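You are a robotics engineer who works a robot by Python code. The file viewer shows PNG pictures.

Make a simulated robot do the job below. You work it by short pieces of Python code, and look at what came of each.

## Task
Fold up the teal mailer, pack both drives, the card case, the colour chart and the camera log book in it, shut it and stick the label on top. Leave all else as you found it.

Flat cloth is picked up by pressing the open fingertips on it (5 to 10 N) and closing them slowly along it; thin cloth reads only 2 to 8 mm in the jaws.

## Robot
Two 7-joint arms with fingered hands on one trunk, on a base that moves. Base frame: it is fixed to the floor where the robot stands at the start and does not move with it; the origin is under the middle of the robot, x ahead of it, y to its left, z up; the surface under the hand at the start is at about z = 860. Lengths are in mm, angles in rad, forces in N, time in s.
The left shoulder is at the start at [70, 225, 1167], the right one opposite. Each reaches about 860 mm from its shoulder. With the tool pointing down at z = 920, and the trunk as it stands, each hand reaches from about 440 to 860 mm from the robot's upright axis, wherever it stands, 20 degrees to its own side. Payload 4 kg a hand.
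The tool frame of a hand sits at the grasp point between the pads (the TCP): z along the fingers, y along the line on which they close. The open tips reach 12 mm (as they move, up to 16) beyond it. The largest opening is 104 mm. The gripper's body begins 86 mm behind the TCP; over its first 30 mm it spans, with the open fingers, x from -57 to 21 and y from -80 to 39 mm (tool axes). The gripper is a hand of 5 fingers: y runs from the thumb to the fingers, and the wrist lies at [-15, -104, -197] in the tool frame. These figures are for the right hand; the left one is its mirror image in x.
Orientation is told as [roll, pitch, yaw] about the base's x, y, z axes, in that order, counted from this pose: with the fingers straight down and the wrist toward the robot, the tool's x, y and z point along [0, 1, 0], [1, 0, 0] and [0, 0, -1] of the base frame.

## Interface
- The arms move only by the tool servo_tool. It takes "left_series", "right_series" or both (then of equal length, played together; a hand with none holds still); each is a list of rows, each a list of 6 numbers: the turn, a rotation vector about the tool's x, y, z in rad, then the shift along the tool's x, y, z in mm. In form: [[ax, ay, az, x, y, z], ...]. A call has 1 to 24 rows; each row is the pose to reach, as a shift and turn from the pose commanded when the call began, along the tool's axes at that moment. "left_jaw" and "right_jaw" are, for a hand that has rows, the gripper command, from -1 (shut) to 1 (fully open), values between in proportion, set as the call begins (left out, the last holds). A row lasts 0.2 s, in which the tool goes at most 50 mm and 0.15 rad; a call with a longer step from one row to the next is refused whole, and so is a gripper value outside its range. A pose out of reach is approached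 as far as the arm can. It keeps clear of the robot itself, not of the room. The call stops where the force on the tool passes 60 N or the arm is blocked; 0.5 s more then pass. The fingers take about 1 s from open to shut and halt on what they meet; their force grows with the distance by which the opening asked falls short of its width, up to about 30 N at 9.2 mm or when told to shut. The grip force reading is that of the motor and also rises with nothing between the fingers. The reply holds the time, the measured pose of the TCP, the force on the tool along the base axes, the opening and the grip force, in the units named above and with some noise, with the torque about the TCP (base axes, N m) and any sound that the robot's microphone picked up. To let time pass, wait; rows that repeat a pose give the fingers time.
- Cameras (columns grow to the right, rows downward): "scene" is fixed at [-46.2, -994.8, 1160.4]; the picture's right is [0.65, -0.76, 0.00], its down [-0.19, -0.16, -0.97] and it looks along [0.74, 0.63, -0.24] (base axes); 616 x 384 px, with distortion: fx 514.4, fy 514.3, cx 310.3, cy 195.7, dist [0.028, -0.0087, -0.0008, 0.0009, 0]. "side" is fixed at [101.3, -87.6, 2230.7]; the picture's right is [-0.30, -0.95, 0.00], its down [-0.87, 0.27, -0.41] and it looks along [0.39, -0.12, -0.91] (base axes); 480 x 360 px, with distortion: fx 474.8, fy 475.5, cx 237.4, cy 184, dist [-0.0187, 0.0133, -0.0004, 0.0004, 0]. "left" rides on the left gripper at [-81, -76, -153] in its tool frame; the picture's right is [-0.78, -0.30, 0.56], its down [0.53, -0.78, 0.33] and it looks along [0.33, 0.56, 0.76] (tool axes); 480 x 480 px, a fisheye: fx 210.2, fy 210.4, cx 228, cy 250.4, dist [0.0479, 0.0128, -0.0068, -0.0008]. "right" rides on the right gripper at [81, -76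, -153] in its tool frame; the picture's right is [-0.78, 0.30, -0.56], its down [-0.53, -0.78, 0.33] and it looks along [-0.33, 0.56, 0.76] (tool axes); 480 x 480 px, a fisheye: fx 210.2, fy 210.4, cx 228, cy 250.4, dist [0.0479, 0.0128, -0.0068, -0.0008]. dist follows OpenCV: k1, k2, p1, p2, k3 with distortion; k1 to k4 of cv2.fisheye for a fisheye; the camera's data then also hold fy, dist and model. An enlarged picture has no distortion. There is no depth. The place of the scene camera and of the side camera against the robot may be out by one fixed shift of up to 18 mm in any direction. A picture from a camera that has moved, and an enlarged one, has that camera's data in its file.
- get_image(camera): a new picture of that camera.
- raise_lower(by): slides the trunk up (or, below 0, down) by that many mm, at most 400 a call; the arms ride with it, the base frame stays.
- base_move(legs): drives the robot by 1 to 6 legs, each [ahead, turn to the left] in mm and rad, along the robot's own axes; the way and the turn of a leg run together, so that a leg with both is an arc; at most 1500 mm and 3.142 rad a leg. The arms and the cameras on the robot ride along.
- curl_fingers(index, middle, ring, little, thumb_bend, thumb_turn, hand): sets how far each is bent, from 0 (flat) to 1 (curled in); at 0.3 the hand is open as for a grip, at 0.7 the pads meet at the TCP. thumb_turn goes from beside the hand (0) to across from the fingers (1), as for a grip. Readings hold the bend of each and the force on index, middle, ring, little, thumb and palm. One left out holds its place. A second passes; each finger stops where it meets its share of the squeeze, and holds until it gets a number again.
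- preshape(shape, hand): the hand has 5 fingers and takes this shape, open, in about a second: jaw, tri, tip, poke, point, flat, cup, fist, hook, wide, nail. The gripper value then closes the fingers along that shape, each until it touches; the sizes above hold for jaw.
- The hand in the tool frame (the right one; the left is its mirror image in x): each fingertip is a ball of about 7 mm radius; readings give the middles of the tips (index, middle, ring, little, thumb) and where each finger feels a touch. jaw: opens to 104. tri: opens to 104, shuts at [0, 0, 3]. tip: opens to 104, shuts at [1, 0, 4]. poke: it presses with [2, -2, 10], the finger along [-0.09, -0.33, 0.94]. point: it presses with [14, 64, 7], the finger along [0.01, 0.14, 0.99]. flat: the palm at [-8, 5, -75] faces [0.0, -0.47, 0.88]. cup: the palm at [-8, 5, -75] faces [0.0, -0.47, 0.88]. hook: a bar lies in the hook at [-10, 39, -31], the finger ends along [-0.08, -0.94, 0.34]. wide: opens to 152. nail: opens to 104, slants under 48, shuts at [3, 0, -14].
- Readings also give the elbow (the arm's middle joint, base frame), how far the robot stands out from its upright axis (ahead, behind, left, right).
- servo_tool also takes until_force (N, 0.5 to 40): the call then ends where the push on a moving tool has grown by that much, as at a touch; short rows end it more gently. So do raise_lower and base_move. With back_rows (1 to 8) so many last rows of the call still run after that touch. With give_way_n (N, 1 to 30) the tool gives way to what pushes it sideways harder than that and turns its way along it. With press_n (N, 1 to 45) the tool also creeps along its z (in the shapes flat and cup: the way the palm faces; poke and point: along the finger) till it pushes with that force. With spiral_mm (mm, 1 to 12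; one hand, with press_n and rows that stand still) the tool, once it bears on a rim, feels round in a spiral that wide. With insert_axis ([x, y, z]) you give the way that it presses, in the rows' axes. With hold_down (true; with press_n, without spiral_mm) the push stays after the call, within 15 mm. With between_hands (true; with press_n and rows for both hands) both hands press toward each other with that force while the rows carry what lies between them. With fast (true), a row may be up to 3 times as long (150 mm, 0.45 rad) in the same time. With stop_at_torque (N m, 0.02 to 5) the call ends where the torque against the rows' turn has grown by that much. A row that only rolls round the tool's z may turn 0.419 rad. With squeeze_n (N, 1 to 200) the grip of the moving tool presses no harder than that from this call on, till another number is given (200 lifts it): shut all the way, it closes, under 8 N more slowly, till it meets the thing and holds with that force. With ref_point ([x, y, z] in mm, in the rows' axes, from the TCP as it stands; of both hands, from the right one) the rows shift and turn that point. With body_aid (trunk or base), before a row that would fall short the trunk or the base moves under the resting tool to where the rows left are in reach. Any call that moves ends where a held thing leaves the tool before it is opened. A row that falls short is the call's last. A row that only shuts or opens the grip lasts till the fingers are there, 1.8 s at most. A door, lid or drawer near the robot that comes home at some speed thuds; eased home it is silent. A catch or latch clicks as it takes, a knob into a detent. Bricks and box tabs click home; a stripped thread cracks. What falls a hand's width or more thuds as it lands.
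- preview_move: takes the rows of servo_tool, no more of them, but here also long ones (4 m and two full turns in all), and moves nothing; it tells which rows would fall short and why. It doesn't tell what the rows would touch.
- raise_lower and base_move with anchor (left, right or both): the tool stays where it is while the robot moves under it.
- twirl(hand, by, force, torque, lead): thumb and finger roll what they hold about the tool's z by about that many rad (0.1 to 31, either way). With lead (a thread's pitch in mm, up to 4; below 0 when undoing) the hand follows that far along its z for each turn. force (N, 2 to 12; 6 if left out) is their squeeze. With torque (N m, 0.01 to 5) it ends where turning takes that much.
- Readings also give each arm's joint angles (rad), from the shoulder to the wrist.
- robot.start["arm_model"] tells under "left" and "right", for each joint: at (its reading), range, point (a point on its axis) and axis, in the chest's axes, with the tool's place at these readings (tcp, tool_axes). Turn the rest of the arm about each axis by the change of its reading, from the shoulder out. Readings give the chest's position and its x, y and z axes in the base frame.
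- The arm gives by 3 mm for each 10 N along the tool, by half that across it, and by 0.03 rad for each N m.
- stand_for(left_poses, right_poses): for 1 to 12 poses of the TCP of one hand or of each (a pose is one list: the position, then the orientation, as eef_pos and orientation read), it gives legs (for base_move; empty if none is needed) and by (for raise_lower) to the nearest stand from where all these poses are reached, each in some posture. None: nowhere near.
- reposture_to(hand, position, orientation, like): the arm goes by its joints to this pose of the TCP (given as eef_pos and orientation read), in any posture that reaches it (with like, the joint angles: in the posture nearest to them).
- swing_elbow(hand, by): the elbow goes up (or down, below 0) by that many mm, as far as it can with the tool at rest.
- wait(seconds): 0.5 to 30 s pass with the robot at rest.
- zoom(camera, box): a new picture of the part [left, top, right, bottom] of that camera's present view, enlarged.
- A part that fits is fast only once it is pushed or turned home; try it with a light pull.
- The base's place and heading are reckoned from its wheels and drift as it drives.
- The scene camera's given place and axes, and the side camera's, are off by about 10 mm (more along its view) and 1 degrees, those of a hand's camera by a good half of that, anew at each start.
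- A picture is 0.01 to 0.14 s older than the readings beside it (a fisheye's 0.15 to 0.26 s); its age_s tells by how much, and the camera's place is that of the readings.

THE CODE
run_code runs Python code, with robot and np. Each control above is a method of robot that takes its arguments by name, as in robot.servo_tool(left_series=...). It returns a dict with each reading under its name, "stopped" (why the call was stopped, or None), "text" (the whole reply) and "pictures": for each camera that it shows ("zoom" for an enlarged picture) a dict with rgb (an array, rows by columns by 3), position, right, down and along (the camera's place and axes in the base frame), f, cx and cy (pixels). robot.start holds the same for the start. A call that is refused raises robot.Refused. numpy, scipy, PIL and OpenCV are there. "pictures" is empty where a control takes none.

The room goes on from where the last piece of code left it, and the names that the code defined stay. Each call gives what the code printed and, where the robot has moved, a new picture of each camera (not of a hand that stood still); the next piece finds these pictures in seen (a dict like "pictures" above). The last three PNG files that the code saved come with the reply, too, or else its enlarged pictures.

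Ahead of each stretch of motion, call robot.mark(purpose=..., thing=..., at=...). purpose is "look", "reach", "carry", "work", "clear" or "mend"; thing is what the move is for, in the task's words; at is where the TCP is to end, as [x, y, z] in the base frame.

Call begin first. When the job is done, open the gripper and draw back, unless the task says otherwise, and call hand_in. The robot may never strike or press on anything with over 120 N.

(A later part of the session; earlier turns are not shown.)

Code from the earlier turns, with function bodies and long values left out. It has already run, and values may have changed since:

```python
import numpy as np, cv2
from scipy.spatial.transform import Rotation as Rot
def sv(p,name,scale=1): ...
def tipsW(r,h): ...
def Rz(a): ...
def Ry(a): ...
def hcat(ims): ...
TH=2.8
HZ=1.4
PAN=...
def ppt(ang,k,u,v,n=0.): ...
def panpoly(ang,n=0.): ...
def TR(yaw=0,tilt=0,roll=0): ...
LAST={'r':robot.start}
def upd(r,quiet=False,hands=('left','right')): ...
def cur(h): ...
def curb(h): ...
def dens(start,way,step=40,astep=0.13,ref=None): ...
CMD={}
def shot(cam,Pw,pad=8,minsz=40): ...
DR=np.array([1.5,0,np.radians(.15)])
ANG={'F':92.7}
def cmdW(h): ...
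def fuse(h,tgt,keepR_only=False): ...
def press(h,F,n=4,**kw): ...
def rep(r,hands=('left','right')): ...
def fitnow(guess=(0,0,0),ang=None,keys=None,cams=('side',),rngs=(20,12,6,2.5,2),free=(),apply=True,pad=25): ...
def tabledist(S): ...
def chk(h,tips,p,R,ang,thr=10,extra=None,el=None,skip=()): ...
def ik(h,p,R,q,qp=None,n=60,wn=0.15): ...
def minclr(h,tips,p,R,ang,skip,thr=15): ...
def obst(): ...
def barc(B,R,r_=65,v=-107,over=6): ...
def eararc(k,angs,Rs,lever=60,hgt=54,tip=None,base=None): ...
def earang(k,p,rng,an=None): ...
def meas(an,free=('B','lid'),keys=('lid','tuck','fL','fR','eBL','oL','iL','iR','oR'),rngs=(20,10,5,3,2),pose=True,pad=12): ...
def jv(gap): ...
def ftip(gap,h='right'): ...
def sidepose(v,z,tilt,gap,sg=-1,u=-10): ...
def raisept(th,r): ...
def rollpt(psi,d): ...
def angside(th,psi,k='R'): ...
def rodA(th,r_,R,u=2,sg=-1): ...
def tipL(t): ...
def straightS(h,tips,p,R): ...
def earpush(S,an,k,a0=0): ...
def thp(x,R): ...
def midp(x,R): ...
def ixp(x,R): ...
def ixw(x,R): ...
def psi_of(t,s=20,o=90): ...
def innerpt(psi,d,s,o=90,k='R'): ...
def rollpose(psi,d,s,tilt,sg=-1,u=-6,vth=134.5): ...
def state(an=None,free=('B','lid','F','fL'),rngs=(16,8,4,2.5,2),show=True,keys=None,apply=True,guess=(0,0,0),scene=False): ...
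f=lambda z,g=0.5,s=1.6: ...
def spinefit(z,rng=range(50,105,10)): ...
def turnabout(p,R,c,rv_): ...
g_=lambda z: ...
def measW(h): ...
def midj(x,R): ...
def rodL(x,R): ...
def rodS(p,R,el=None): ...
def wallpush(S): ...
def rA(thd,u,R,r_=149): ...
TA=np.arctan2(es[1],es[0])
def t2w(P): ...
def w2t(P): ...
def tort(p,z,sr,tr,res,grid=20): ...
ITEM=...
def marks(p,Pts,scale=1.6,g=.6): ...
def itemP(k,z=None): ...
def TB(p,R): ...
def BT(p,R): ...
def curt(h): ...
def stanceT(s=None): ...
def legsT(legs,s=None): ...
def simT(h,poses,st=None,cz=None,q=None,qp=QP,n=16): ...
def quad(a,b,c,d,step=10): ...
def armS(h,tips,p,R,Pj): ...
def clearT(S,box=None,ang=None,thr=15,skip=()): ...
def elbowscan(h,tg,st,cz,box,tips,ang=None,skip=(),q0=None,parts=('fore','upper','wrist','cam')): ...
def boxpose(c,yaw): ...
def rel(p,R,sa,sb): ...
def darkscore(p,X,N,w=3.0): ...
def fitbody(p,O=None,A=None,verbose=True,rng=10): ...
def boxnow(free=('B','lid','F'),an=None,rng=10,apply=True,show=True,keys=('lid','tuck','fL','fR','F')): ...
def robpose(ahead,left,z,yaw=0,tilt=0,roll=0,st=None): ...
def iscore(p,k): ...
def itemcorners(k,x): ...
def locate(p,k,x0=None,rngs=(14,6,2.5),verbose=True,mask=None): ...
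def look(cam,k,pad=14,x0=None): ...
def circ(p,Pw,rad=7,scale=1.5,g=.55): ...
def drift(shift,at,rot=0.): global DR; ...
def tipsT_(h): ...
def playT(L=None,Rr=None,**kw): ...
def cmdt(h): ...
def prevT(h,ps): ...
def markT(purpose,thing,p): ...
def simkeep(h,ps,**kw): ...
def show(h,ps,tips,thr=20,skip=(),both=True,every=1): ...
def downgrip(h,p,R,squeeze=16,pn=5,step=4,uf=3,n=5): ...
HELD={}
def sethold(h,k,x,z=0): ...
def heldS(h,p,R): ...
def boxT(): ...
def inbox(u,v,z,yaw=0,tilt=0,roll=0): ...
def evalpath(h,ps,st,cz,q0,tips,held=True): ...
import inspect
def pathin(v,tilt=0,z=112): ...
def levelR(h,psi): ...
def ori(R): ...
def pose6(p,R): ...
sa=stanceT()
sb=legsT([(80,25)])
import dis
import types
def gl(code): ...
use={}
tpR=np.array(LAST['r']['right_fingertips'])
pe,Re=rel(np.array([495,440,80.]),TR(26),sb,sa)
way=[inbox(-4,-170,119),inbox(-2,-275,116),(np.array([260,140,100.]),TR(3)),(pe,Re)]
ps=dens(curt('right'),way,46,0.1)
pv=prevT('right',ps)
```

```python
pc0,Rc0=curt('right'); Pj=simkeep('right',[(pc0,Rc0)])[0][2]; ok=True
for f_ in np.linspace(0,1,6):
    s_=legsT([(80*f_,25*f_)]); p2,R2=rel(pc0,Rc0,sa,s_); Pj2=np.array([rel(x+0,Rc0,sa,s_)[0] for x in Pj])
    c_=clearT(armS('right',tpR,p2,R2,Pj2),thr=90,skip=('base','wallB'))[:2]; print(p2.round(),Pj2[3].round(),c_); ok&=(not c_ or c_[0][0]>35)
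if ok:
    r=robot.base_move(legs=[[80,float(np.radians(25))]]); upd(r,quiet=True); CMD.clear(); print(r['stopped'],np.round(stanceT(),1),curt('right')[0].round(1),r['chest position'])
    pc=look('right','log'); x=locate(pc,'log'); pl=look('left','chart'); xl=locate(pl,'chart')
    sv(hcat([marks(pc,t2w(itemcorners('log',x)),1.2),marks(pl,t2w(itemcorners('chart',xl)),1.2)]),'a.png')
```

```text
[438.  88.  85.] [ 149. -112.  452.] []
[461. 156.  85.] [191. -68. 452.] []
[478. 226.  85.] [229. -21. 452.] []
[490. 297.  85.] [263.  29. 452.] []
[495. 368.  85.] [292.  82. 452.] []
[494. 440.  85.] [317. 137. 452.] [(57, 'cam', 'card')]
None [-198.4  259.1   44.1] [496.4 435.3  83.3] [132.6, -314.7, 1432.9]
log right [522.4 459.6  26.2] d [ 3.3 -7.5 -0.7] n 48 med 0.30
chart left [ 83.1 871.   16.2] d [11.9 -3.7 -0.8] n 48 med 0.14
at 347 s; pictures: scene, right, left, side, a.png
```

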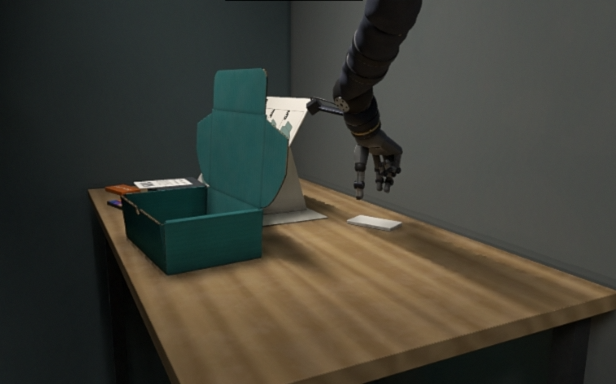

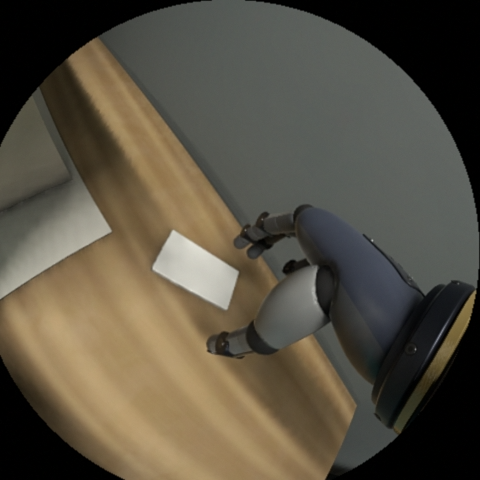

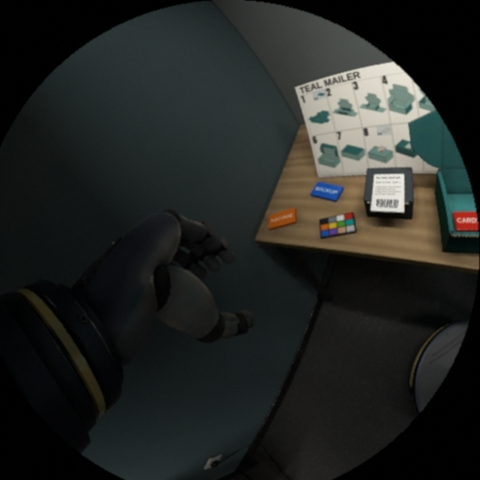

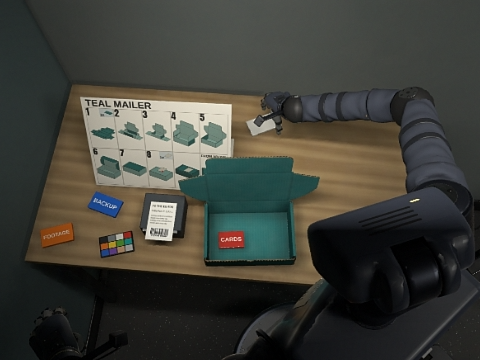

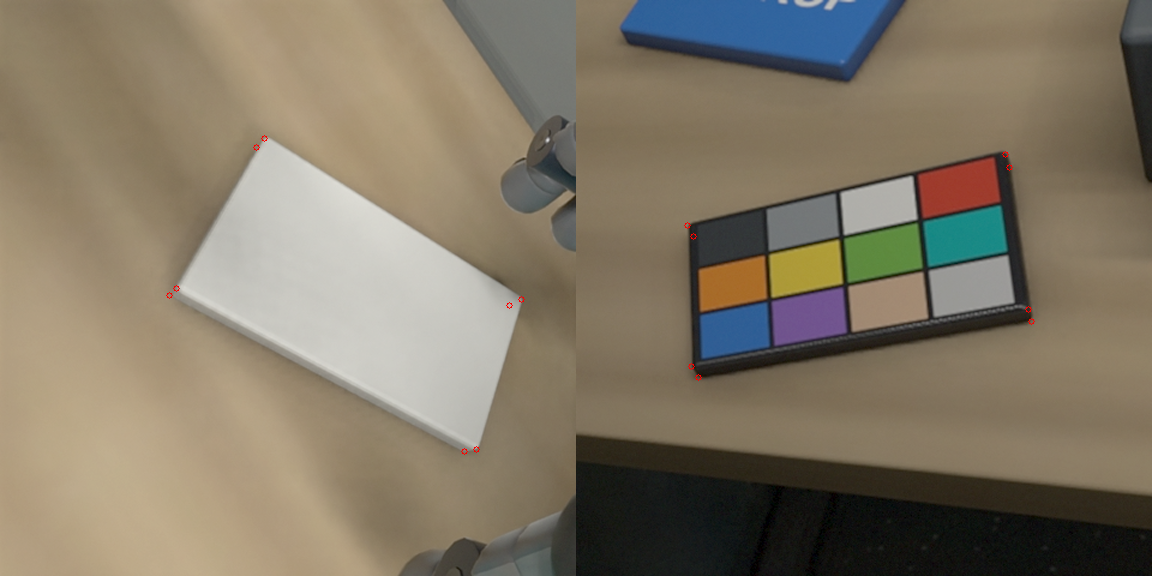

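```python
drift((3.3,-7),ITEM['log']['c'],-0.5); x=locate(look('right','log'),'log')
Rg=levelR('right',x[2]); ps=dens(curt('right'),[(np.array([x[0]-2,x[1]-2,45.]),Rg),(np.array([x[0],x[1],24.]),Rg)],25,0.1)
pv=prevT('right',ps+[(np.array([x[0],x[1],8.]),Rg)]); print(pv)
q0=np.array(LAST['r']['right_joint angles']); print(evalpath('right',ps,None,None,q0,tpR,held=False)[:4])
if pv.startswith('every'):
    r=playT(None,ps,quiet=True); print(curt('right')[0].round(1),tipsT_('right').round(1)[[0,1,4]].tolist(),r['right_joint angles'])
    pc=look('right','log'); x=locate(pc,'log',x0=x)
    sv(marks(pc,t2w(itemcorners('log',x)),1.2),'a.png')
```

```text
DR [ 5.3 -4.4 -0. ]
log right [519.1 466.5  26.7] d [-0.  -0.6 -0.2] n 48 med 0.30
every row is in reach
right fingertips at the last pose, as now bent (base frame): [[922.0, -389.0, 865.0], [922.0, -407.0, 865.0], [869.0, -427.0, 924.0], [869.0, -438.0, 931.0], [826.0, -405.0, 865.0]]
(0, np.float64(1.13), np.float64(0.69), [])
[519.3 464.6  26.6] [[558.6, 493.6, 23.0], [566.0, 478.2, 23.6], [475.7, 442.0, 23.4]] [0.979, 0.578, -1.674, 0.792, 0.71, -0.483, 1.203]
log right [519.8 465.7  26.9] d [ 0.7 -1.4 -0. ] n 34 med 0.17
at 349 s; pictures: scene, right, side, a.png
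```

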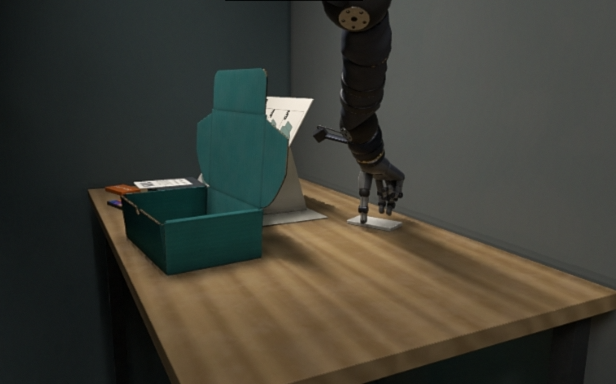

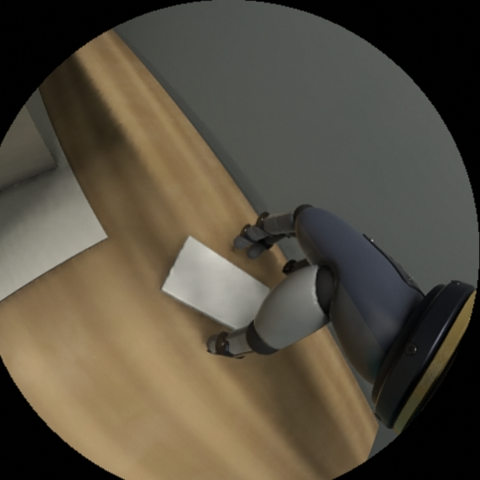

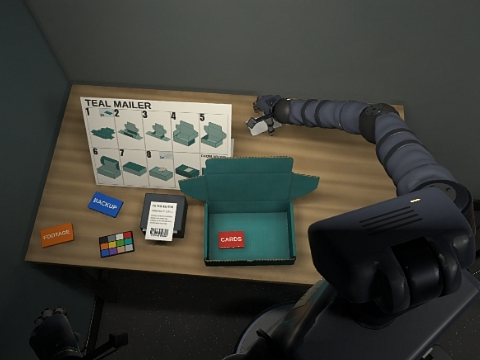

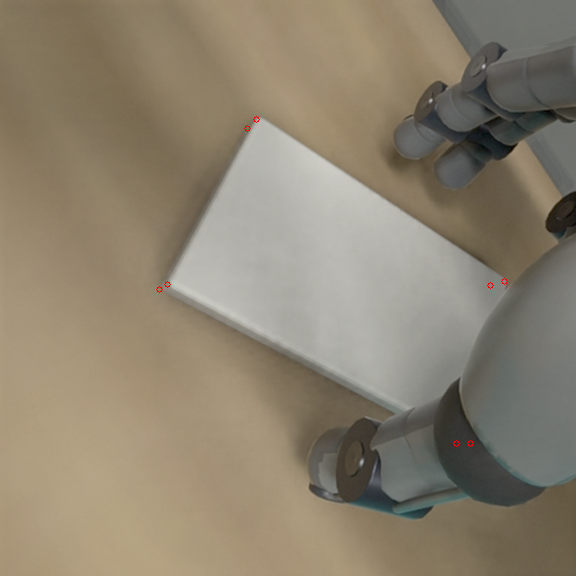

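```python
r=downgrip('right',[x[0]+1.5,x[1]+0.8,7],TR(x[2],0.3,0),squeeze=7,pn=4.5,n=6)
print(r['right_touch'],r['right_fingertips'],r['right_finger_force'])
pc=look('right','log'); x=locate(pc,'log',x0=x); pz=shot('scene',t2w(itemcorners('log',x)),6,30)
sv(hcat([marks(pc,t2w(itemcorners('log',x)),1.4),marks(pz,t2w(itemcorners('log',x)),1.4)]),'a.png')
```

```text
down: stopped in row 5 (right hand): the force on the tool changed by as muc [521.1 465.   12.8] [0.0, 0.4, 0.0, 0.0, 0.0, 0.0] [ 9.5  9.1 67.8 74.5  9.3]
t=353.0 stopped=None
  R [394.2 -58.7  12.5] F [ 0.4 -0.7  4.6] gap 53.1 ff [4.2, 4.3, 0.1, 0.0, 8.7, 0.0] q [ 0.95  0.53 -1.67  0.69  0.74 -0.44  1.16]
[520.9 465.7  12.2] [[544.7, 488.4, 8.4], [553.9, 472.7, 8.7], [526.7, 441.0, 76.9], [532.4, 430.1, 82.3], [488.0, 448.1, 9.1]] [[541.3, 487.6, 6.3], [550.9, 469.9, 5.6], None, None, [489.8, 451.4, 5.9]]
[[10.3, 28.1, 6.0], [-9.8, 28.6, 6.8], None, None, [1.3, -34.2, 6.1]] [[9.5, 31.5, 4.0], [-8.7, 32.6, 3.7], [-24.8, -5.5, -64.7], [-37.1, -5.4, -70.1], [-0.8, -37.3, 2.9]] 6.8
log right [518.4 465.3  27.7] d [-0.7 -1.9  0.8] n 30 med 0.15
at 353 s; pictures: scene, right, side, a.png
```

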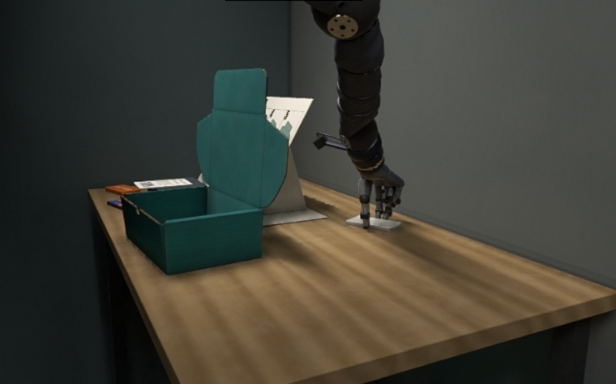

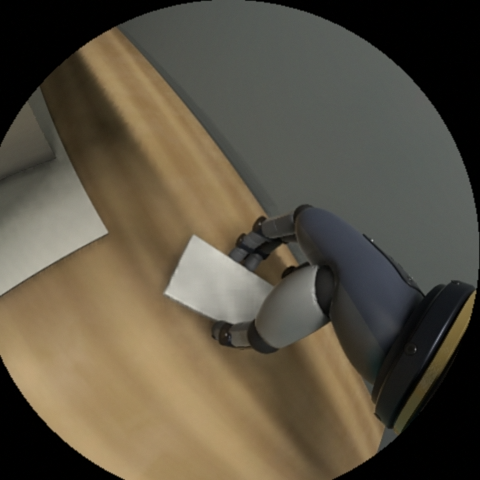

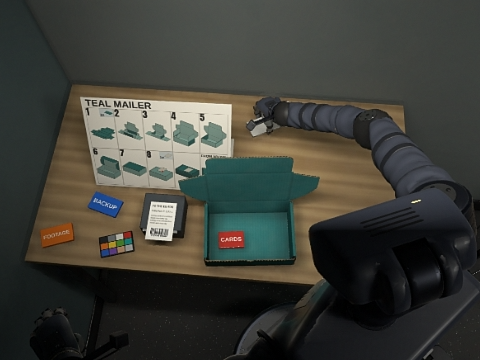

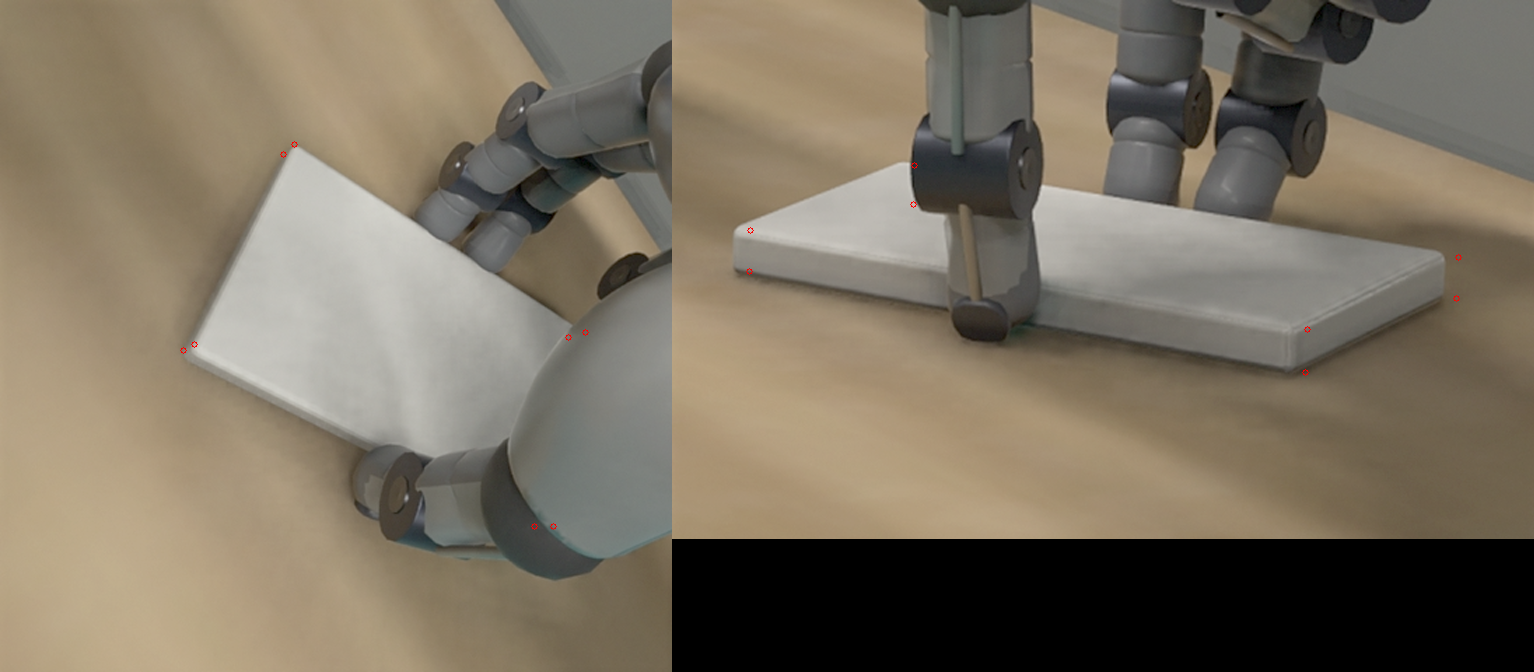

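```python
sethold('right','log',x); print(HELD['right'][1].round(1)[[0,2]])
tpR=np.array(r['right_fingertips']); q0=np.array(r['right_joint angles']); pa,Ra=curt('right')
way1=[(pa+[0,0,7],Ra),(np.array([490,400,26.]),TR(24,0.3)),(np.array([410,250,28.]),TR(17,0.3)),(np.array([300,170,32.]),TR(11,0.3)),inbox(20,-290,45,0,0.3)]
way2=[inbox(0,-230,100,0,.3),inbox(-2,-170,110,0,.3),inbox(0,-60,108,0,.3),inbox(0,-44,80,0,.3),inbox(0,-42,28,0,.3)]
ps1=dens((pa,Ra),way1,44,0.1); ps2=dens(ps1[-1],way2,40,0.1); print(len(ps1),len(ps2))
sm=simkeep('right',ps1+ps2)
for (p,R),(q,e,Pj) in zip(ps1+ps2,sm): print(p.round(),'e%.0f'%e,q.round(1),clearT({**armS('right',tpR,p,R,Pj),**heldS('right',p,R)},thr=45,skip=('base','wallB'))[:2])
print(prevT('right',ps1+ps2))
```

```text
[[ 53.3  24.9   4.9]
 [-51.7 -29.8   4.8]]
15 11
[521. 466.  19.] e0 [ 1.   0.5 -1.7  0.7  0.7 -0.5  1.2] [(40, 'cam', 'card')]
[505. 433.  23.] e0 [ 0.9  0.7 -1.7  1.   0.6 -0.5  1.4] []
[490. 400.  26.] e0 [ 0.9  0.8 -1.6  1.1  0.4 -0.6  1.5] []
[470. 362.  26.] e0 [ 0.8  0.9 -1.6  1.3  0.3 -0.7  1.6] []
[450. 325.  27.] e0 [ 0.8  1.  -1.6  1.4  0.2 -0.7  1.7] []
[430. 288.  28.] e0 [ 0.7  1.1 -1.6  1.5  0.1 -0.7  1.8] []
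[410. 250.  28.] e0 [ 0.6  1.2 -1.6  1.6  0.1 -0.8  1.9] [(44, 'cam', 'fR')]
[382. 230.  29.] e0 [ 0.6  1.2 -1.6  1.7 -0.  -0.8  2. ] [(22, 'cam', 'fR')]
[355. 210.  30.] e0 [ 0.5  1.2 -1.6  1.8 -0.1 -0.9  2.1] [(15, 'cam', 'fR')]
[328. 190.  31.] e0 [ 0.5  1.3 -1.6  1.9 -0.2 -0.9  2.2] [(31, 'cam', 'fR')]
[300. 170.  32.] e0 [ 0.4  1.3 -1.6  1.9 -0.2 -1.   2.3] []
[268. 177.  35.] e0 [ 0.4  1.3 -1.6  2.  -0.3 -1.1  2.3] []
[235. 185.  38.] e0 [ 0.3  1.2 -1.6  2.1 -0.3 -1.2  2.3] []
[203. 192.  42.] e0 [ 0.3  1.2 -1.7  2.1 -0.3 -1.4  2.3] []
[171. 199.  45.] e0 [ 0.3  1.1 -1.7  2.2 -0.3 -1.5  2.4] []
[162. 218.  63.] e0 [ 0.3  1.1 -1.6  2.2 -0.3 -1.6  2.3] []
[154. 238.  82.] e0 [ 0.3  1.  -1.6  2.3 -0.3 -1.7  2.3] []
[145. 257. 100.] e0 [ 0.3  1.  -1.6  2.3 -0.2 -1.7  2.2] []
[141. 287. 105.] e0 [ 0.4  0.9 -1.6  2.3 -0.2 -1.8  2.2] [(19, 'item', 'oR'), (19, 'item', 'sR')]
[137. 316. 110.] e0 [ 0.4  0.8 -1.5  2.3 -0.1 -1.9  2.1] [(11, 'item', 'iR'), (11, 'item', 'sR')]
[134. 353. 109.] e0 [ 0.4  0.7 -1.5  2.2 -0.1 -1.9  2.1] [(11, 'item', 'iR'), (11, 'item', 'sR')]
[132. 390. 109.] e0 [ 0.5  0.6 -1.5  2.1 -0.  -1.9  2.1] [(10, 'item', 'iR'), (10, 'item', 'sR')]
[129. 426. 108.] e0 [ 0.5  0.5 -1.5  2.  -0.  -1.9  2. ] [(11, 'item', 'iR'), (11, 'item', 'sR')]
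[127. 442.  80.] e0 [ 0.5  0.4 -1.5  1.9 -0.  -1.9  2.1] [(19, 'item', 'iR'), (23, 'item', 'eBR')]
[127. 443.  54.] e0 [ 0.5  0.4 -1.5  1.8 -0.  -1.8  2.1] [(20, 'item', 'iR'), (24, 'item', 'eBR')]
[127. 444.  28.] e0 [ 0.5  0.4 -1.5  1.7 -0.1 -1.7  2.1] [(21, 'item', 'iR'), (24, 'little', 'iR')]
every row is in reach
right fingertips at the last pose, as now bent (base frame): [[536.0, -271.0, 885.0], [532.0, -289.0, 885.0], [492.0, -293.0, 954.0], [487.0, -305.0, 959.0], [469.0, -260.0, 886.0]]
at 353 s; pictures: scene, side
```

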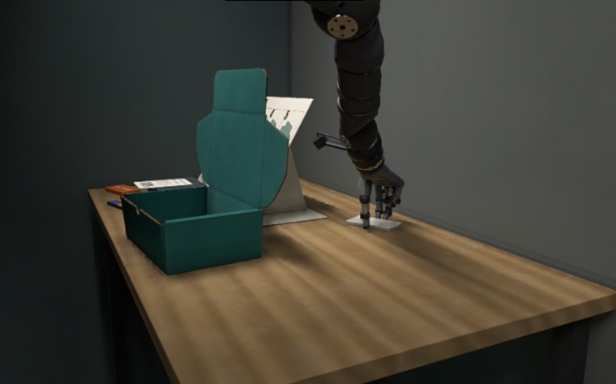

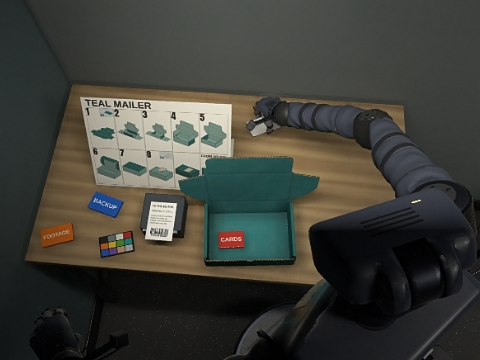

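```python
markT('carry','camera log book',inbox(0,-46,15)[0])
way1=[(pa+[0,0,7],Ra),(np.array([490,400,26.]),TR(24,0.3)),(np.array([410,225,28.]),TR(16,0.3)),(np.array([305,152,32.]),TR(10,0.3)),inbox(20,-290,45,0,0.3)]
CMD.clear(); r=playT(None,dens((pa,Ra),way1,44,0.1),quiet=True)
print(r['stopped'],curt('right')[0].round(1),way1[-1][0].round(1),r['right_finger_gap'],r['right_finger forces'],r['right_touch'],r['right_fingertips'])
way2=[inbox(0,-230,104,0,.3),inbox(-2,-170,114,0,.3),inbox(0,-62,112,0,.3),inbox(0,-47,80,0,.3),inbox(0,-46,28,0,.3)]
ps2=dens(cmdt('right'),way2,40,0.1); print(prevT('right',ps2))
pr=shot('right',t2w(HELD['right'][1]@curt('right')[1].T+curt('right')[0]),10); sv(marks(pr,t2w(HELD['right'][1]@curt('right')[1].T+curt('right')[0]),1.3),'a.png')
```

```text
None [171.7 198.7  44.2] [170.8 199.1  45. ] 53.1 [3.3, 3.2, 0.0, 0.0, 6.6, 0.0] [[9.0, 26.2, 4.3], [-8.7, 27.3, 3.5], None, None, [0.1, -31.9, 4.8]] [[9.5, 31.5, 4.0], [-8.7, 32.6, 3.7], [-24.8, -5.5, -64.7], [-37.1, -5.4, -70.1], [-0.8, -37.3, 2.9]]
every row is in reach
right fingertips at the last pose, as now bent (base frame): [[536.0, -275.0, 885.0], [530.0, -292.0, 885.0], [490.0, -297.0, 954.0], [486.0, -308.0, 959.0], [467.0, -264.0, 886.0]]
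at 357 s; pictures: scene, right, side, a.png
```

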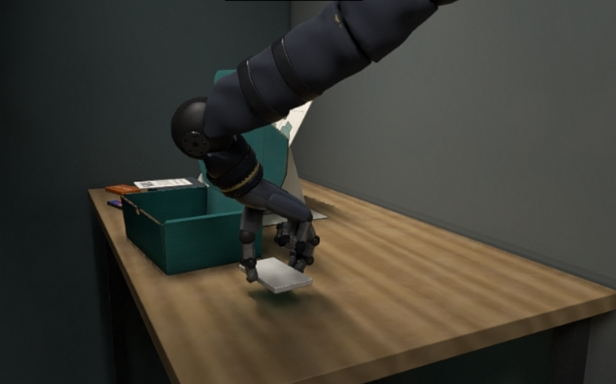

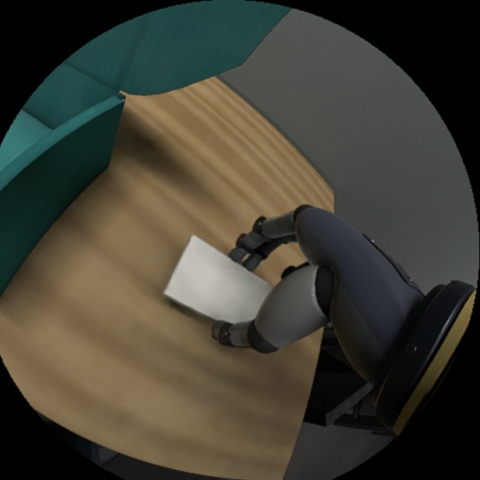

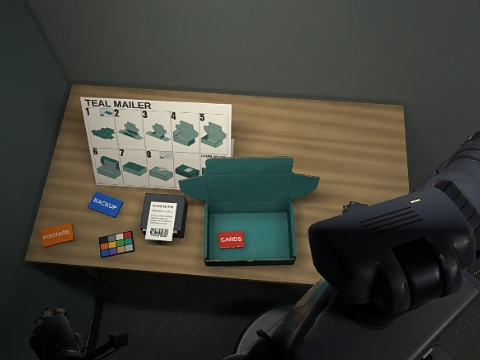

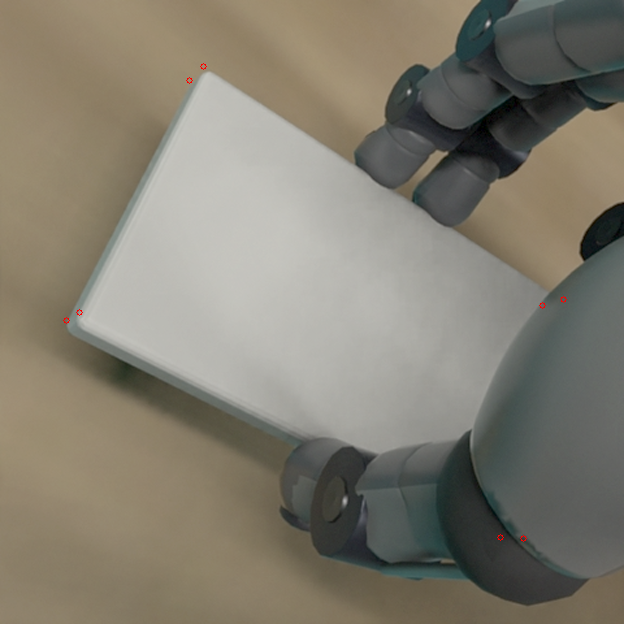

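```python
Cw=t2w(HELD['right'][1]@curt('right')[1].T+curt('right')[0])
pz=shot('scene',Cw,6,30); pt=shot('right',tipsW(LAST['r'],'right')[:2],14,35)
sv(hcat([marks(pz,np.vstack([Cw,tipsW(LAST['r'],'right')[[0,1,4]]]),1.6),marks(pt,tipsW(LAST['r'],'right')[:2],1.2)]),'a.png')
```

```text
at 357 s; pictures: a.png
```

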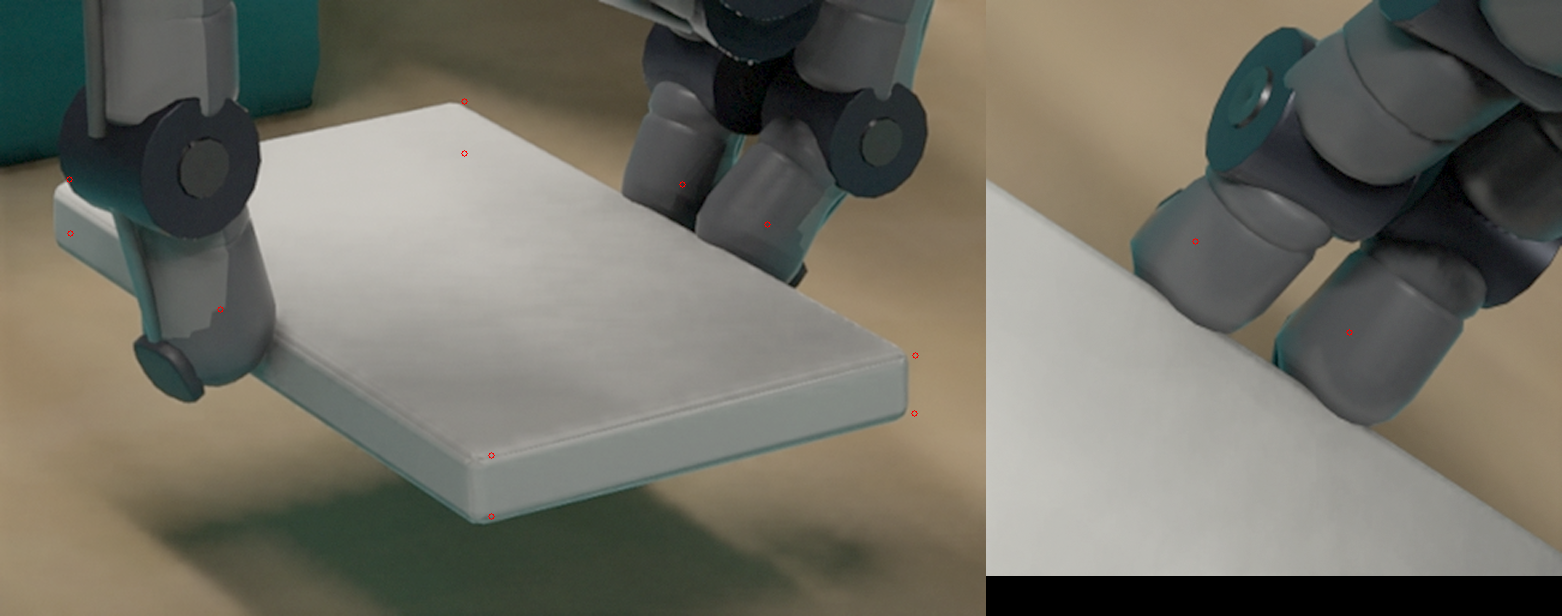

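```python
r=playT(None,ps2,quiet=True); print(r['stopped'],curb('right')[0].round(1),r['right_finger_gap'],r['right_finger forces'])
if not r['stopped'] and np.linalg.norm(curb('right')[0]-[0,-46,28])<8:
    CMD.clear(); r=playT(None,dens(curt('right'),[inbox(0,-46,11,0,.3)],4.5,0.05),until_force=1.5); CMD.clear(); print(r['right_touch'],tipsT_('right')[:,2].round(1))
```

```text
None [ -3.9 -44.3  31.5] 52.2 [3.3, 3.6, 0.1, 0.0, 6.8, 0.1]
t=361.0 stopped=stopped in row 5 (right hand): the force on the tool changed by as much as was asked; the commanded pose now lies on the row's line, as far along as the tool got
  L [-297.8  377.9  353.6] F [ 0.4 -0.1  0. ] gap 47.8 ff [0.0, 0.0, 0.0, 0.1, 0.1, 0.2] q [ 0.8   1.98 -1.16  2.36  0.83 -0.5   0.97]
  R [  1.4 -44.8  16.6] F [ 0.1 -0.3 -1.5] gap 52.2 ff [3.7, 3.1, 0.1, 0.0, 6.9, 0.0] q [ 0.44  0.42 -1.49  1.72 -0.09 -1.69  2.09]
[[9.1, 27.2, 3.8], [-8.0, 25.9, 4.3], None, None, [1.1, -32.5, 3.2]] [12.2 12.8 80.7 86.5 12.7]
at 361 s; pictures: scene, right, side
```

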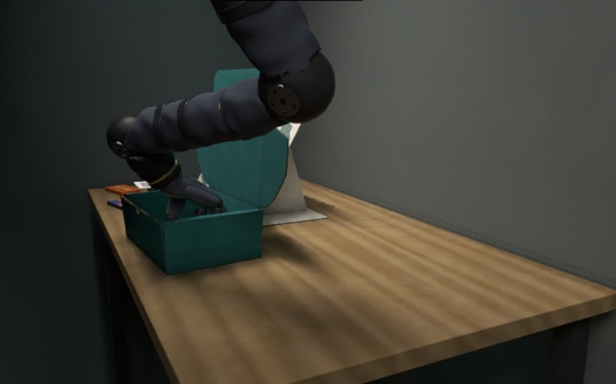

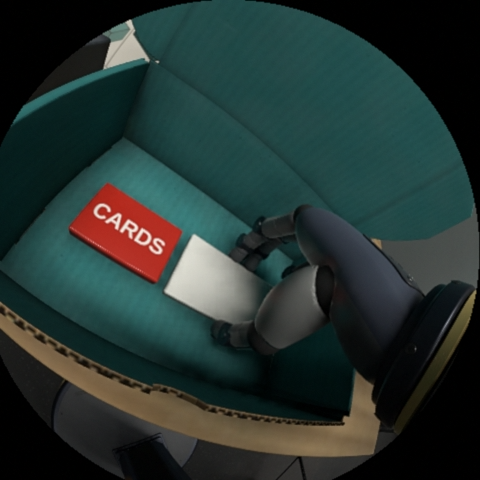

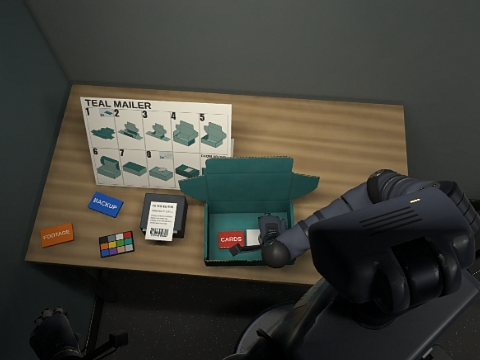

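```python
print(PAN['fR'] if 'fR' in PAN else PAN.keys()); print(PAN['tuck']); print(PAN['lid']); print(HZ,TH)
P_=panpoly(ANG)
for k_ in ('lid','tuck','fR'): print(k_,np.round(P_[k_],1).tolist())
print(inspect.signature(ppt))
```

```text
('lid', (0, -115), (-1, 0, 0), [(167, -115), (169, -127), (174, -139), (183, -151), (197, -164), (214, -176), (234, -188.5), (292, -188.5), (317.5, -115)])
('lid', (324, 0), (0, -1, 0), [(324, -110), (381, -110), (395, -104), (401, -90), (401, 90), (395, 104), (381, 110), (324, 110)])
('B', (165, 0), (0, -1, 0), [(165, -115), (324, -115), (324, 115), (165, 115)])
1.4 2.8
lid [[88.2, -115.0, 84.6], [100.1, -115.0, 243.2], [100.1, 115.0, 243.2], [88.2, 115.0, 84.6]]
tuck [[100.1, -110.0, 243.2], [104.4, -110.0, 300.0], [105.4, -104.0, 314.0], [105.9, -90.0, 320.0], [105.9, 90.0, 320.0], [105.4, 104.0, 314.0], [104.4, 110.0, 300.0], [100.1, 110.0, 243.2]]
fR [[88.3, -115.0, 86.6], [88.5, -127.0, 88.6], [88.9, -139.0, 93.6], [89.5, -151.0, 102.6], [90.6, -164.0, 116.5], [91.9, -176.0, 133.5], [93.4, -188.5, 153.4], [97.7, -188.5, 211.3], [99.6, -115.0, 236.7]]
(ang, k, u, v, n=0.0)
at 361 s; pictures: none, as the robot has not moved
```

```python
def Rax(ax,deg): return Rot.from_rotvec(np.radians(deg)*np.array(ax,float)).as_matrix()
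HG=[87.,84.6]
def lidpt(phi,a,d,v): f=np.radians(phi); return np.array([HG[0]-a*np.cos(f)-d*np.sin(f),v,HG[1]+a*np.sin(f)-d*np.cos(f)])
def sideR(sg,beta):
    z=np.array([0,-sg*np.cos(np.radians(beta)),-np.sin(np.radians(beta))]); y=np.array([1.,0,0]); return np.c_[np.cross(y,z),y,z]
def flappose(sg,phi,th_,psi,beta=30,a=108,d=55,back=0):
    t_=np.radians(th_); p=lidpt(phi,a,d*np.sin(t_),sg*(115+d*np.cos(t_))); R=Rax([0,0,1],sg*psi)@sideR(sg,beta); return p-R[:,2]*(3.5+back),R
def tuckpose(phi,tau,lead=0,beta=25,d=50,v=-93,back=0):
    t_=np.radians(tau); p=lidpt(phi,159+d*np.cos(t_),d*np.sin(t_),v); R=Rax([0,1,0],-(90-phi+tau+lead))@sideR(-1,beta); return p-R[:,2]*(3.5+back),R
def B2T(p,R): b=boxT(); Q=Rz(np.radians(b[2])); return Q@p+[b[0],b[1],0],Q@R
seqT=[tuckpose(94,0,back=50),tuckpose(94,0),tuckpose(88,20,10),tuckpose(80,50,5),tuckpose(78,80,0),tuckpose(78,110,-10)]
def seqF(sg,beta=30): return [flappose(sg,90,0,0,beta,back=40),flappose(sg,90,0,0,beta),flappose(sg,88,15,22,beta),flappose(sg,86,50,45,beta),flappose(sg,84,92,68,beta),flappose(sg,65,92,68,beta),flappose(sg,46,92,68,beta)]
def pick(k,z=11): return np.array([*ITEM[k]['c'],z]),TR(ITEM[k]['psi'])
seqP=[pick('chart'),inbox(0,150,125),inbox(0,-45,112),inbox(0,-45,22),inbox(0,-45,112),pick('back'),pick('foot')]
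qR0=np.array([.6,1.0,-.9,1.6,.3,-.5,.8]); qL0=np.array([.8,1.2,-1,1.8,.5,-.8,.8])
def sc(h,seq,st,cz,q0,fine=True):
    ps=dens(seq[0],seq[1:],70,0.35); q=simT(h,[seq[0]],st,cz,q=q0,n=60)[0][0]; sm=simT(h,ps,st,cz,q=q,n=20)
    Q=np.array([s[0] for s in sm]); return int(max(s[1] for s in sm)),round(Q[:,3].min(),1),round(Q[:,3].max(),2),round(np.abs(Q[:,5]).max(),2),round(Q[:,1].min(),1)
for st in [(-375,437,5.6),(-420,490,0),(-400,470,5),(-370,500,0),(-450,440,6),(-400,520,-4)]:
  for cz in (400,470,570):
    print(st,cz,'P',*sc('left',seqP,st,cz,qL0),'| T',*sc('right',[B2T(*x) for x in seqT],st,cz,qR0),'| FR',*sc('right',[B2T(*x) for x in seqF(-1)],st,cz,qR0),'| FL',*sc('left',[B2T(*x) for x in seqF(1)],st,cz,qL0))
```

```text
(-375, 437, 5.6) 400 P 0 1.2 2.16 1.76 0.2 | T 0 1.4 1.99 1.32 0.7 | FR 0 1.7 2.33 1.75 0.4 | FL 0 1.7 2.32 1.75 0.4
(-375, 437, 5.6) 470 P 0 1.0 2.06 1.63 0.2 | T 0 1.1 1.88 1.51 0.6 | FR 0 1.6 2.2 1.53 0.3 | FL 0 1.6 2.2 1.53 0.3
(-375, 437, 5.6) 570 P 0 0.4 1.86 1.39 0.1 | T 0 0.4 1.66 1.98 0.1 | FR 0 1.4 1.94 1.47 0.5 | FL 0 1.4 1.94 1.47 0.5
(-420, 490, 0) 400 P 0 1.2 2.08 1.72 0.1 | T 0 1.0 1.71 1.6 0.2 | FR 0 1.4 2.19 1.58 0.4 | FL 0 1.7 2.23 1.78 0.3
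(-420, 490, 0) 470 P 0 1.0 1.97 1.59 0.1 | T 0 0.7 1.6 1.81 0.1 | FR 0 1.3 2.05 1.37 0.4 | FL 0 1.6 2.11 1.58 0.3
(-420, 490, 0) 570 P 0 0.5 1.76 1.36 -0.0 | T 54 0.3 1.37 1.94 0.1 | FR 0 1.0 1.79 1.3 0.5 | FL 0 1.3 1.86 1.5 0.3
(-400, 470, 5) 400 P 0 1.2 2.08 1.72 0.1 | T 0 1.2 1.87 1.52 0.2 | FR 0 1.6 2.28 1.68 0.5 | FL 0 1.7 2.24 1.75 0.3
(-400, 470, 5) 470 P 0 1.0 1.98 1.59 0.1 | T 0 0.9 1.76 1.69 0.2 | FR 0 1.5 2.15 1.46 0.4 | FL 0 1.6 2.12 1.55 0.3
(-400, 470, 5) 570 P 0 0.4 1.77 1.36 -0.0 | T 46 0.1 1.54 1.99 0.1 | FR 0 1.2 1.9 1.4 0.5 | FL 0 1.3 1.87 1.47 0.3
(-370, 500, 0) 400 P 0 1.5 2.25 1.82 0.1 | T 0 1.3 1.9 1.54 0.2 | FR 0 1.6 2.35 1.65 0.5 | FL 0 1.9 2.39 1.82 0.2
(-370, 500, 0) 470 P 0 1.3 2.14 1.7 0.1 | T 0 1.0 1.79 1.71 0.2 | FR 0 1.5 2.2 1.42 0.4 | FL 0 1.8 2.25 1.63 0.2
(-370, 500, 0) 570 P 0 0.9 1.92 1.46 0.0 | T 61 0.2 1.57 1.99 0.1 | FR 0 1.2 1.94 1.38 0.6 | FL 0 1.6 1.99 1.58 0.3
(-450, 440, 6) 400 P 0 0.7 1.87 1.6 0.1 | T 0 1.0 1.7 1.55 0.2 | FR 0 1.4 2.11 1.63 0.4 | FL 0 1.4 2.07 1.64 0.3
(-450, 440, 6) 470 P 0 0.2 1.78 1.47 0.0 | T 0 0.6 1.59 1.76 0.1 | FR 0 1.3 1.98 1.43 0.3 | FL 0 1.3 1.96 1.45 0.3
(-450, 440, 6) 570 P 55 0.1 1.59 1.24 -0.1 | T 54 0.1 1.36 1.99 0.1 | FR 0 1.0 1.74 1.34 0.4 | FL 0 1.0 1.71 1.35 0.3
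(-400, 520, -4) 400 P 0 1.4 2.2 1.78 0.1 | T 0 1.0 1.71 1.63 0.2 | FR 0 1.4 2.23 1.55 0.5 | FL 0 1.9 2.33 1.83 0.2
(-400, 520, -4) 470 P 0 1.3 2.08 1.67 0.1 | T 0 0.7 1.6 1.84 0.1 | FR 0 1.2 2.09 1.33 0.4 | FL 0 1.8 2.2 1.65 0.2
(-400, 520, -4) 570 P 0 0.9 1.86 1.44 0.0 | T 53 0.3 1.37 1.99 0.1 | FR 0 1.0 1.82 0.9 0.1 | FL 0 1.5 1.95 1.58 0.3
at 361 s; pictures: none, as the robot has not moved
```

```python
from scipy.optimize import minimize
sa=stanceT(); goal=np.array([-382,455,4.])
def costL(z_):
    lg_=[(z_[0],z_[1]),(z_[2],z_[3]),(z_[4],z_[5])]; e_=np.array(legsT(lg_,sa))-goal
    return (np.hypot(z_[0],z_[1]*5)+np.hypot(z_[2],z_[3]*5)+np.hypot(z_[4],z_[5]*5))+0.3*(e_[0]**2+e_[1]**2+25*e_[2]**2)+0.05*max(0,z_[0]+70)**2
so=minimize(costL,[-80,-90,-200,0,0,50],method='Nelder-Mead',options=dict(maxiter=8000,xatol=.01,fatol=.01)); z_=so.x.round(); lgs=[(z_[0],z_[1]),(z_[2],z_[3]),(z_[4],z_[5])]; print(np.round(sa),lgs,np.round(legsT(lgs,sa)))
tpR=np.array(r['right_fingertips'])+np.array([[0,10,0],[0,10,0],[0,0,0],[0,0,0],[0,-10,0]]); tpL=np.array(r['left_fingertips'])
def sweep(lgs,PR,PL,n=6):
    out=[]
    st=sa
    for d_,a_ in lgs:
        for f_ in np.linspace(0,1,n+1)[1:]:
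            s_=legsT([(d_*f_,a_*f_)],st); row=[np.round(s_)]
            for h,(p,R,Pj),tp_ in (('right',PR,tpR),('left',PL,tpL)):
                p2,R2=rel(p,R,sa,s_); Pj2=np.array([rel(x_+0,R,sa,s_)[0] for x_ in Pj]); row+=[p2.round(),Pj2[3].round(),clearT(armS(h,tp_,p2,R2,Pj2),thr=70,skip=('base',))[:1]]
            print(*row)
        st=legsT([(d_,a_)],st)
pR=inbox(-35,-110,125,5); wayR=[inbox(0,-45,40),inbox(-2,-48,108),pR]; psR=dens(curt('right'),wayR,35,0.1); smR=simkeep('right',psR); print([round(s[1]) for s in smR],smR[-1][0].round(1))
pLl=robpose(440,385,385,0,10); smL=simkeep('left',dens(curt('left'),[pLl]))
sweep(lgs,(*pR,smR[-1][2]),(*pLl,smL[-1][2]))
```

```text
[-200.  260.   45.] [(np.float64(-60.0), np.float64(-99.0)), (np.float64(-229.0), np.float64(-0.0)), (np.float64(0.0), np.float64(58.0))] [-386.  450.    4.]
[0, 0, 0, 0, 0, 0] [ 0.4  0.6 -1.5  2.2 -0.1 -2.   2. ]
[-208.  254.   28.] [110. 278. 125.] [146.  -3. 317.] [] [ -1. 801. 385.] [-434.  758.  622.] []
[-217.  251.   12.] [ 95. 183. 125.] [ 49. -97. 317.] [] [136. 716. 385.] [-291.  798.  622.] []
[-227.  250.   -5.] [ 53.  96. 125.] [ -71. -159.  317.] [] [244. 596. 385.] [-142.  795.  622.] [(50, 'thumb_tip', 'tuck')]
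[-237.  252.  -21.] [-12.  26. 125.] [-203. -184.  317.] [] [313. 450. 385.] [ -1. 751. 622.] [(68, 'thumb_tip', 'tuck')]
[-246.  257.  -38.] [-94. -24. 125.] [-337. -171.  317.] [] [338. 291. 385.] [123. 668. 622.] []
[-252.  264.  -54.] [-187.  -48.  125.] [-461. -120.  317.] [] [317. 131. 385.] [217. 554. 622.] []
[-275.  295.  -54.] [-210.  -17.  125.] [-484.  -89.  317.] [] [295. 162. 385.] [195. 585. 622.] []
[-297.  326.  -54.] [-232.   14.  125.] [-506.  -58.  317.] [] [272. 193. 385.] [173. 616. 622.] []
[-319.  357.  -54.] [-254.   45.  125.] [-528.  -27.  317.] [] [250. 224. 385.] [151. 647. 622.] []
[-341.  388.  -54.] [-276.   76.  125.] [-550.    4.  317.] [] [228. 255. 385.] [129. 678. 622.] []
[-364.  419.  -54.] [-299.  107.  125.] [-572.   35.  317.] [] [206. 286. 385.] [106. 709. 622.] []
[-386.  450.  -54.] [-321.  138.  125.] [-595.   66.  317.] [] [183. 317. 385.] [ 84. 740. 622.] []
[-386.  450.  -45.] [-269.  153.  125.] [-527.   36.  317.] [] [198. 414. 385.] [ 29. 815. 622.] [(60, 'index_tip', 'tuck')]
[-386.  450.  -35.] [-221.  177.  125.] [-456.   19.  317.] [] [195. 513. 385.] [-38. 879. 622.] [(58, 'index_tip', 'tuck')]
[-386.  450.  -25.] [-177.  209.  125.] [-382.   13.  317.] [] [177. 610. 385.] [-115.  932.  622.] [(60, 'middle_tip', 'tuck')]
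[-386.  450.  -16.] [-140.  247.  125.] [-309.   20.  317.] [] [142. 702. 385.] [-200.  970.  622.] []
[-386.  450.   -6.] [-109.  291.  125.] [-238.   39.  317.] [] [ 92. 787. 385.] [-290.  994.  622.] []
[-386.  450.    4.] [-86. 340. 125.] [-171.   70.  317.] [] [ 29. 862. 385.] [-382. 1002.  622.] []
at 361 s; pictures: none, as the robot has not moved
```

```python
pa,Ra=curt('right'); pR=inbox(-30,-115,122,5,4)
psR=[(pa+[0,0,0.3],Ra),(pa+[0,0,1.],Ra),(pa+[0,0,4.],Ra)]+dens((pa,Ra),[inbox(0,-45,40),inbox(-2,-47,108),pR],35,0.1); pv=prevT('right',psR); print(pv)
n_=len(psR); Lp=dens(curt('left'),[pLl],8,0.1); Lp=(Lp+[Lp[-1]]*n_)[:max(n_,len(Lp))]; print(n_,len(Lp))
if pv.startswith('every'):
    markT('clear','camera log book',pR[0]); CMD.clear()
    r=playT(Lp,psR,jaw={'right':jv(72)}); HELD.pop('right',None); print(curt('right')[0].round(),pR[0].round(),curt('left')[0].round())
```

```text
every row is in reach
right fingertips at the last pose, as now bent (base frame): [[488.0, -332.0, 978.0], [484.0, -350.0, 978.0], [441.0, -358.0, 1044.0], [436.0, -369.0, 1049.0], [418.0, -326.0, 974.0]]
9 9
t=363.3 stopped=None
  L [-244.3  380.5  385.8] F [ 0.8 -0.2 -0.1] gap 47.8 ff [0.1, 0.0, 0.1, 0.1, 0.0, 0.0] q [ 0.8   1.79 -0.93  2.33  0.96 -0.76  0.93]
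  R [ -30.3 -115.8  120.7] F [-0.1  1.4 -0.3] gap 72.2 ff [0.0, 0.0, 0.0, 0.1, 0.1, 0.0] q [ 0.42  0.61 -1.58  2.22 -0.21 -1.99  2.04]
[104. 368. 120.] [104. 368. 122.] [-157.  841.  386.]
at 363 s; pictures: scene, right, left, side
```

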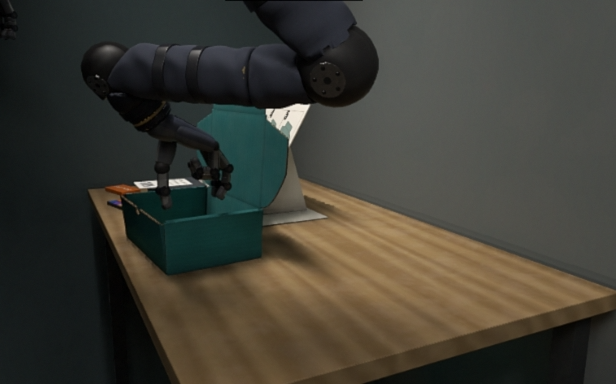

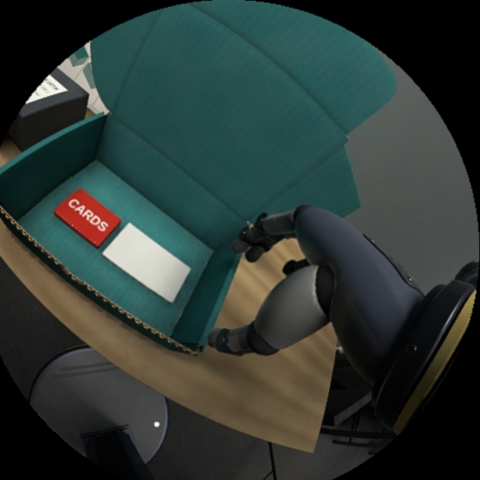

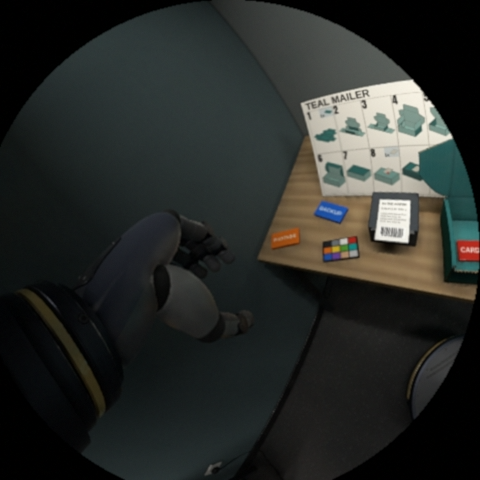

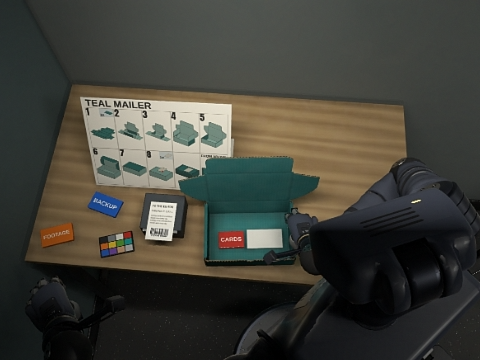

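```python
print(w2t(np.array(r['left_elbow'])).round(),w2t(np.array(r['right_elbow'])).round(), r['stands out'])
markT('reach','colour chart',[*ITEM['chart']['c'],11])
r=robot.base_move(legs=[[-60,float(np.radians(-98))],[-229,0],[0,float(np.radians(57))]]); upd(r,quiet=True); CMD.clear()
print(r['stopped'],np.round(stanceT(),1),curt('right')[0].round(1),curt('left')[0].round(1),w2t(np.array(r['left_elbow'])).round())
PL={k:look('left',k) for k in ('chart','back','foot')}; XL={k:locate(PL[k],k,rngs=(25,14,6,2.5)) for k in PL}
sv(hcat([marks(PL[k],t2w(itemcorners(k,XL[k])),1.1) for k in PL]),'a.png')
```

```text
[-560.  679.  620.] [210. 107. 312.] [498.0, 270.0, 623.0, 458.0]
None [-398.3  447.2    5.7] [-96.  336.  119.5] [ -3.5 870.2 384.6] [-418.  994.  621.]
chart left [ 52.4 879.8  18. ] d [-18.8   5.1   1. ] n 48 med 0.58
back left [172.7 938.5 -14.9] d [-19.    6.8   1.1] n 48 med 0.11
foot left [  62.3 1061.9   20.6] d [-20.9   4.5   1.5] n 48 med 0.05
at 372 s; pictures: scene, right, left, side, a.png
```

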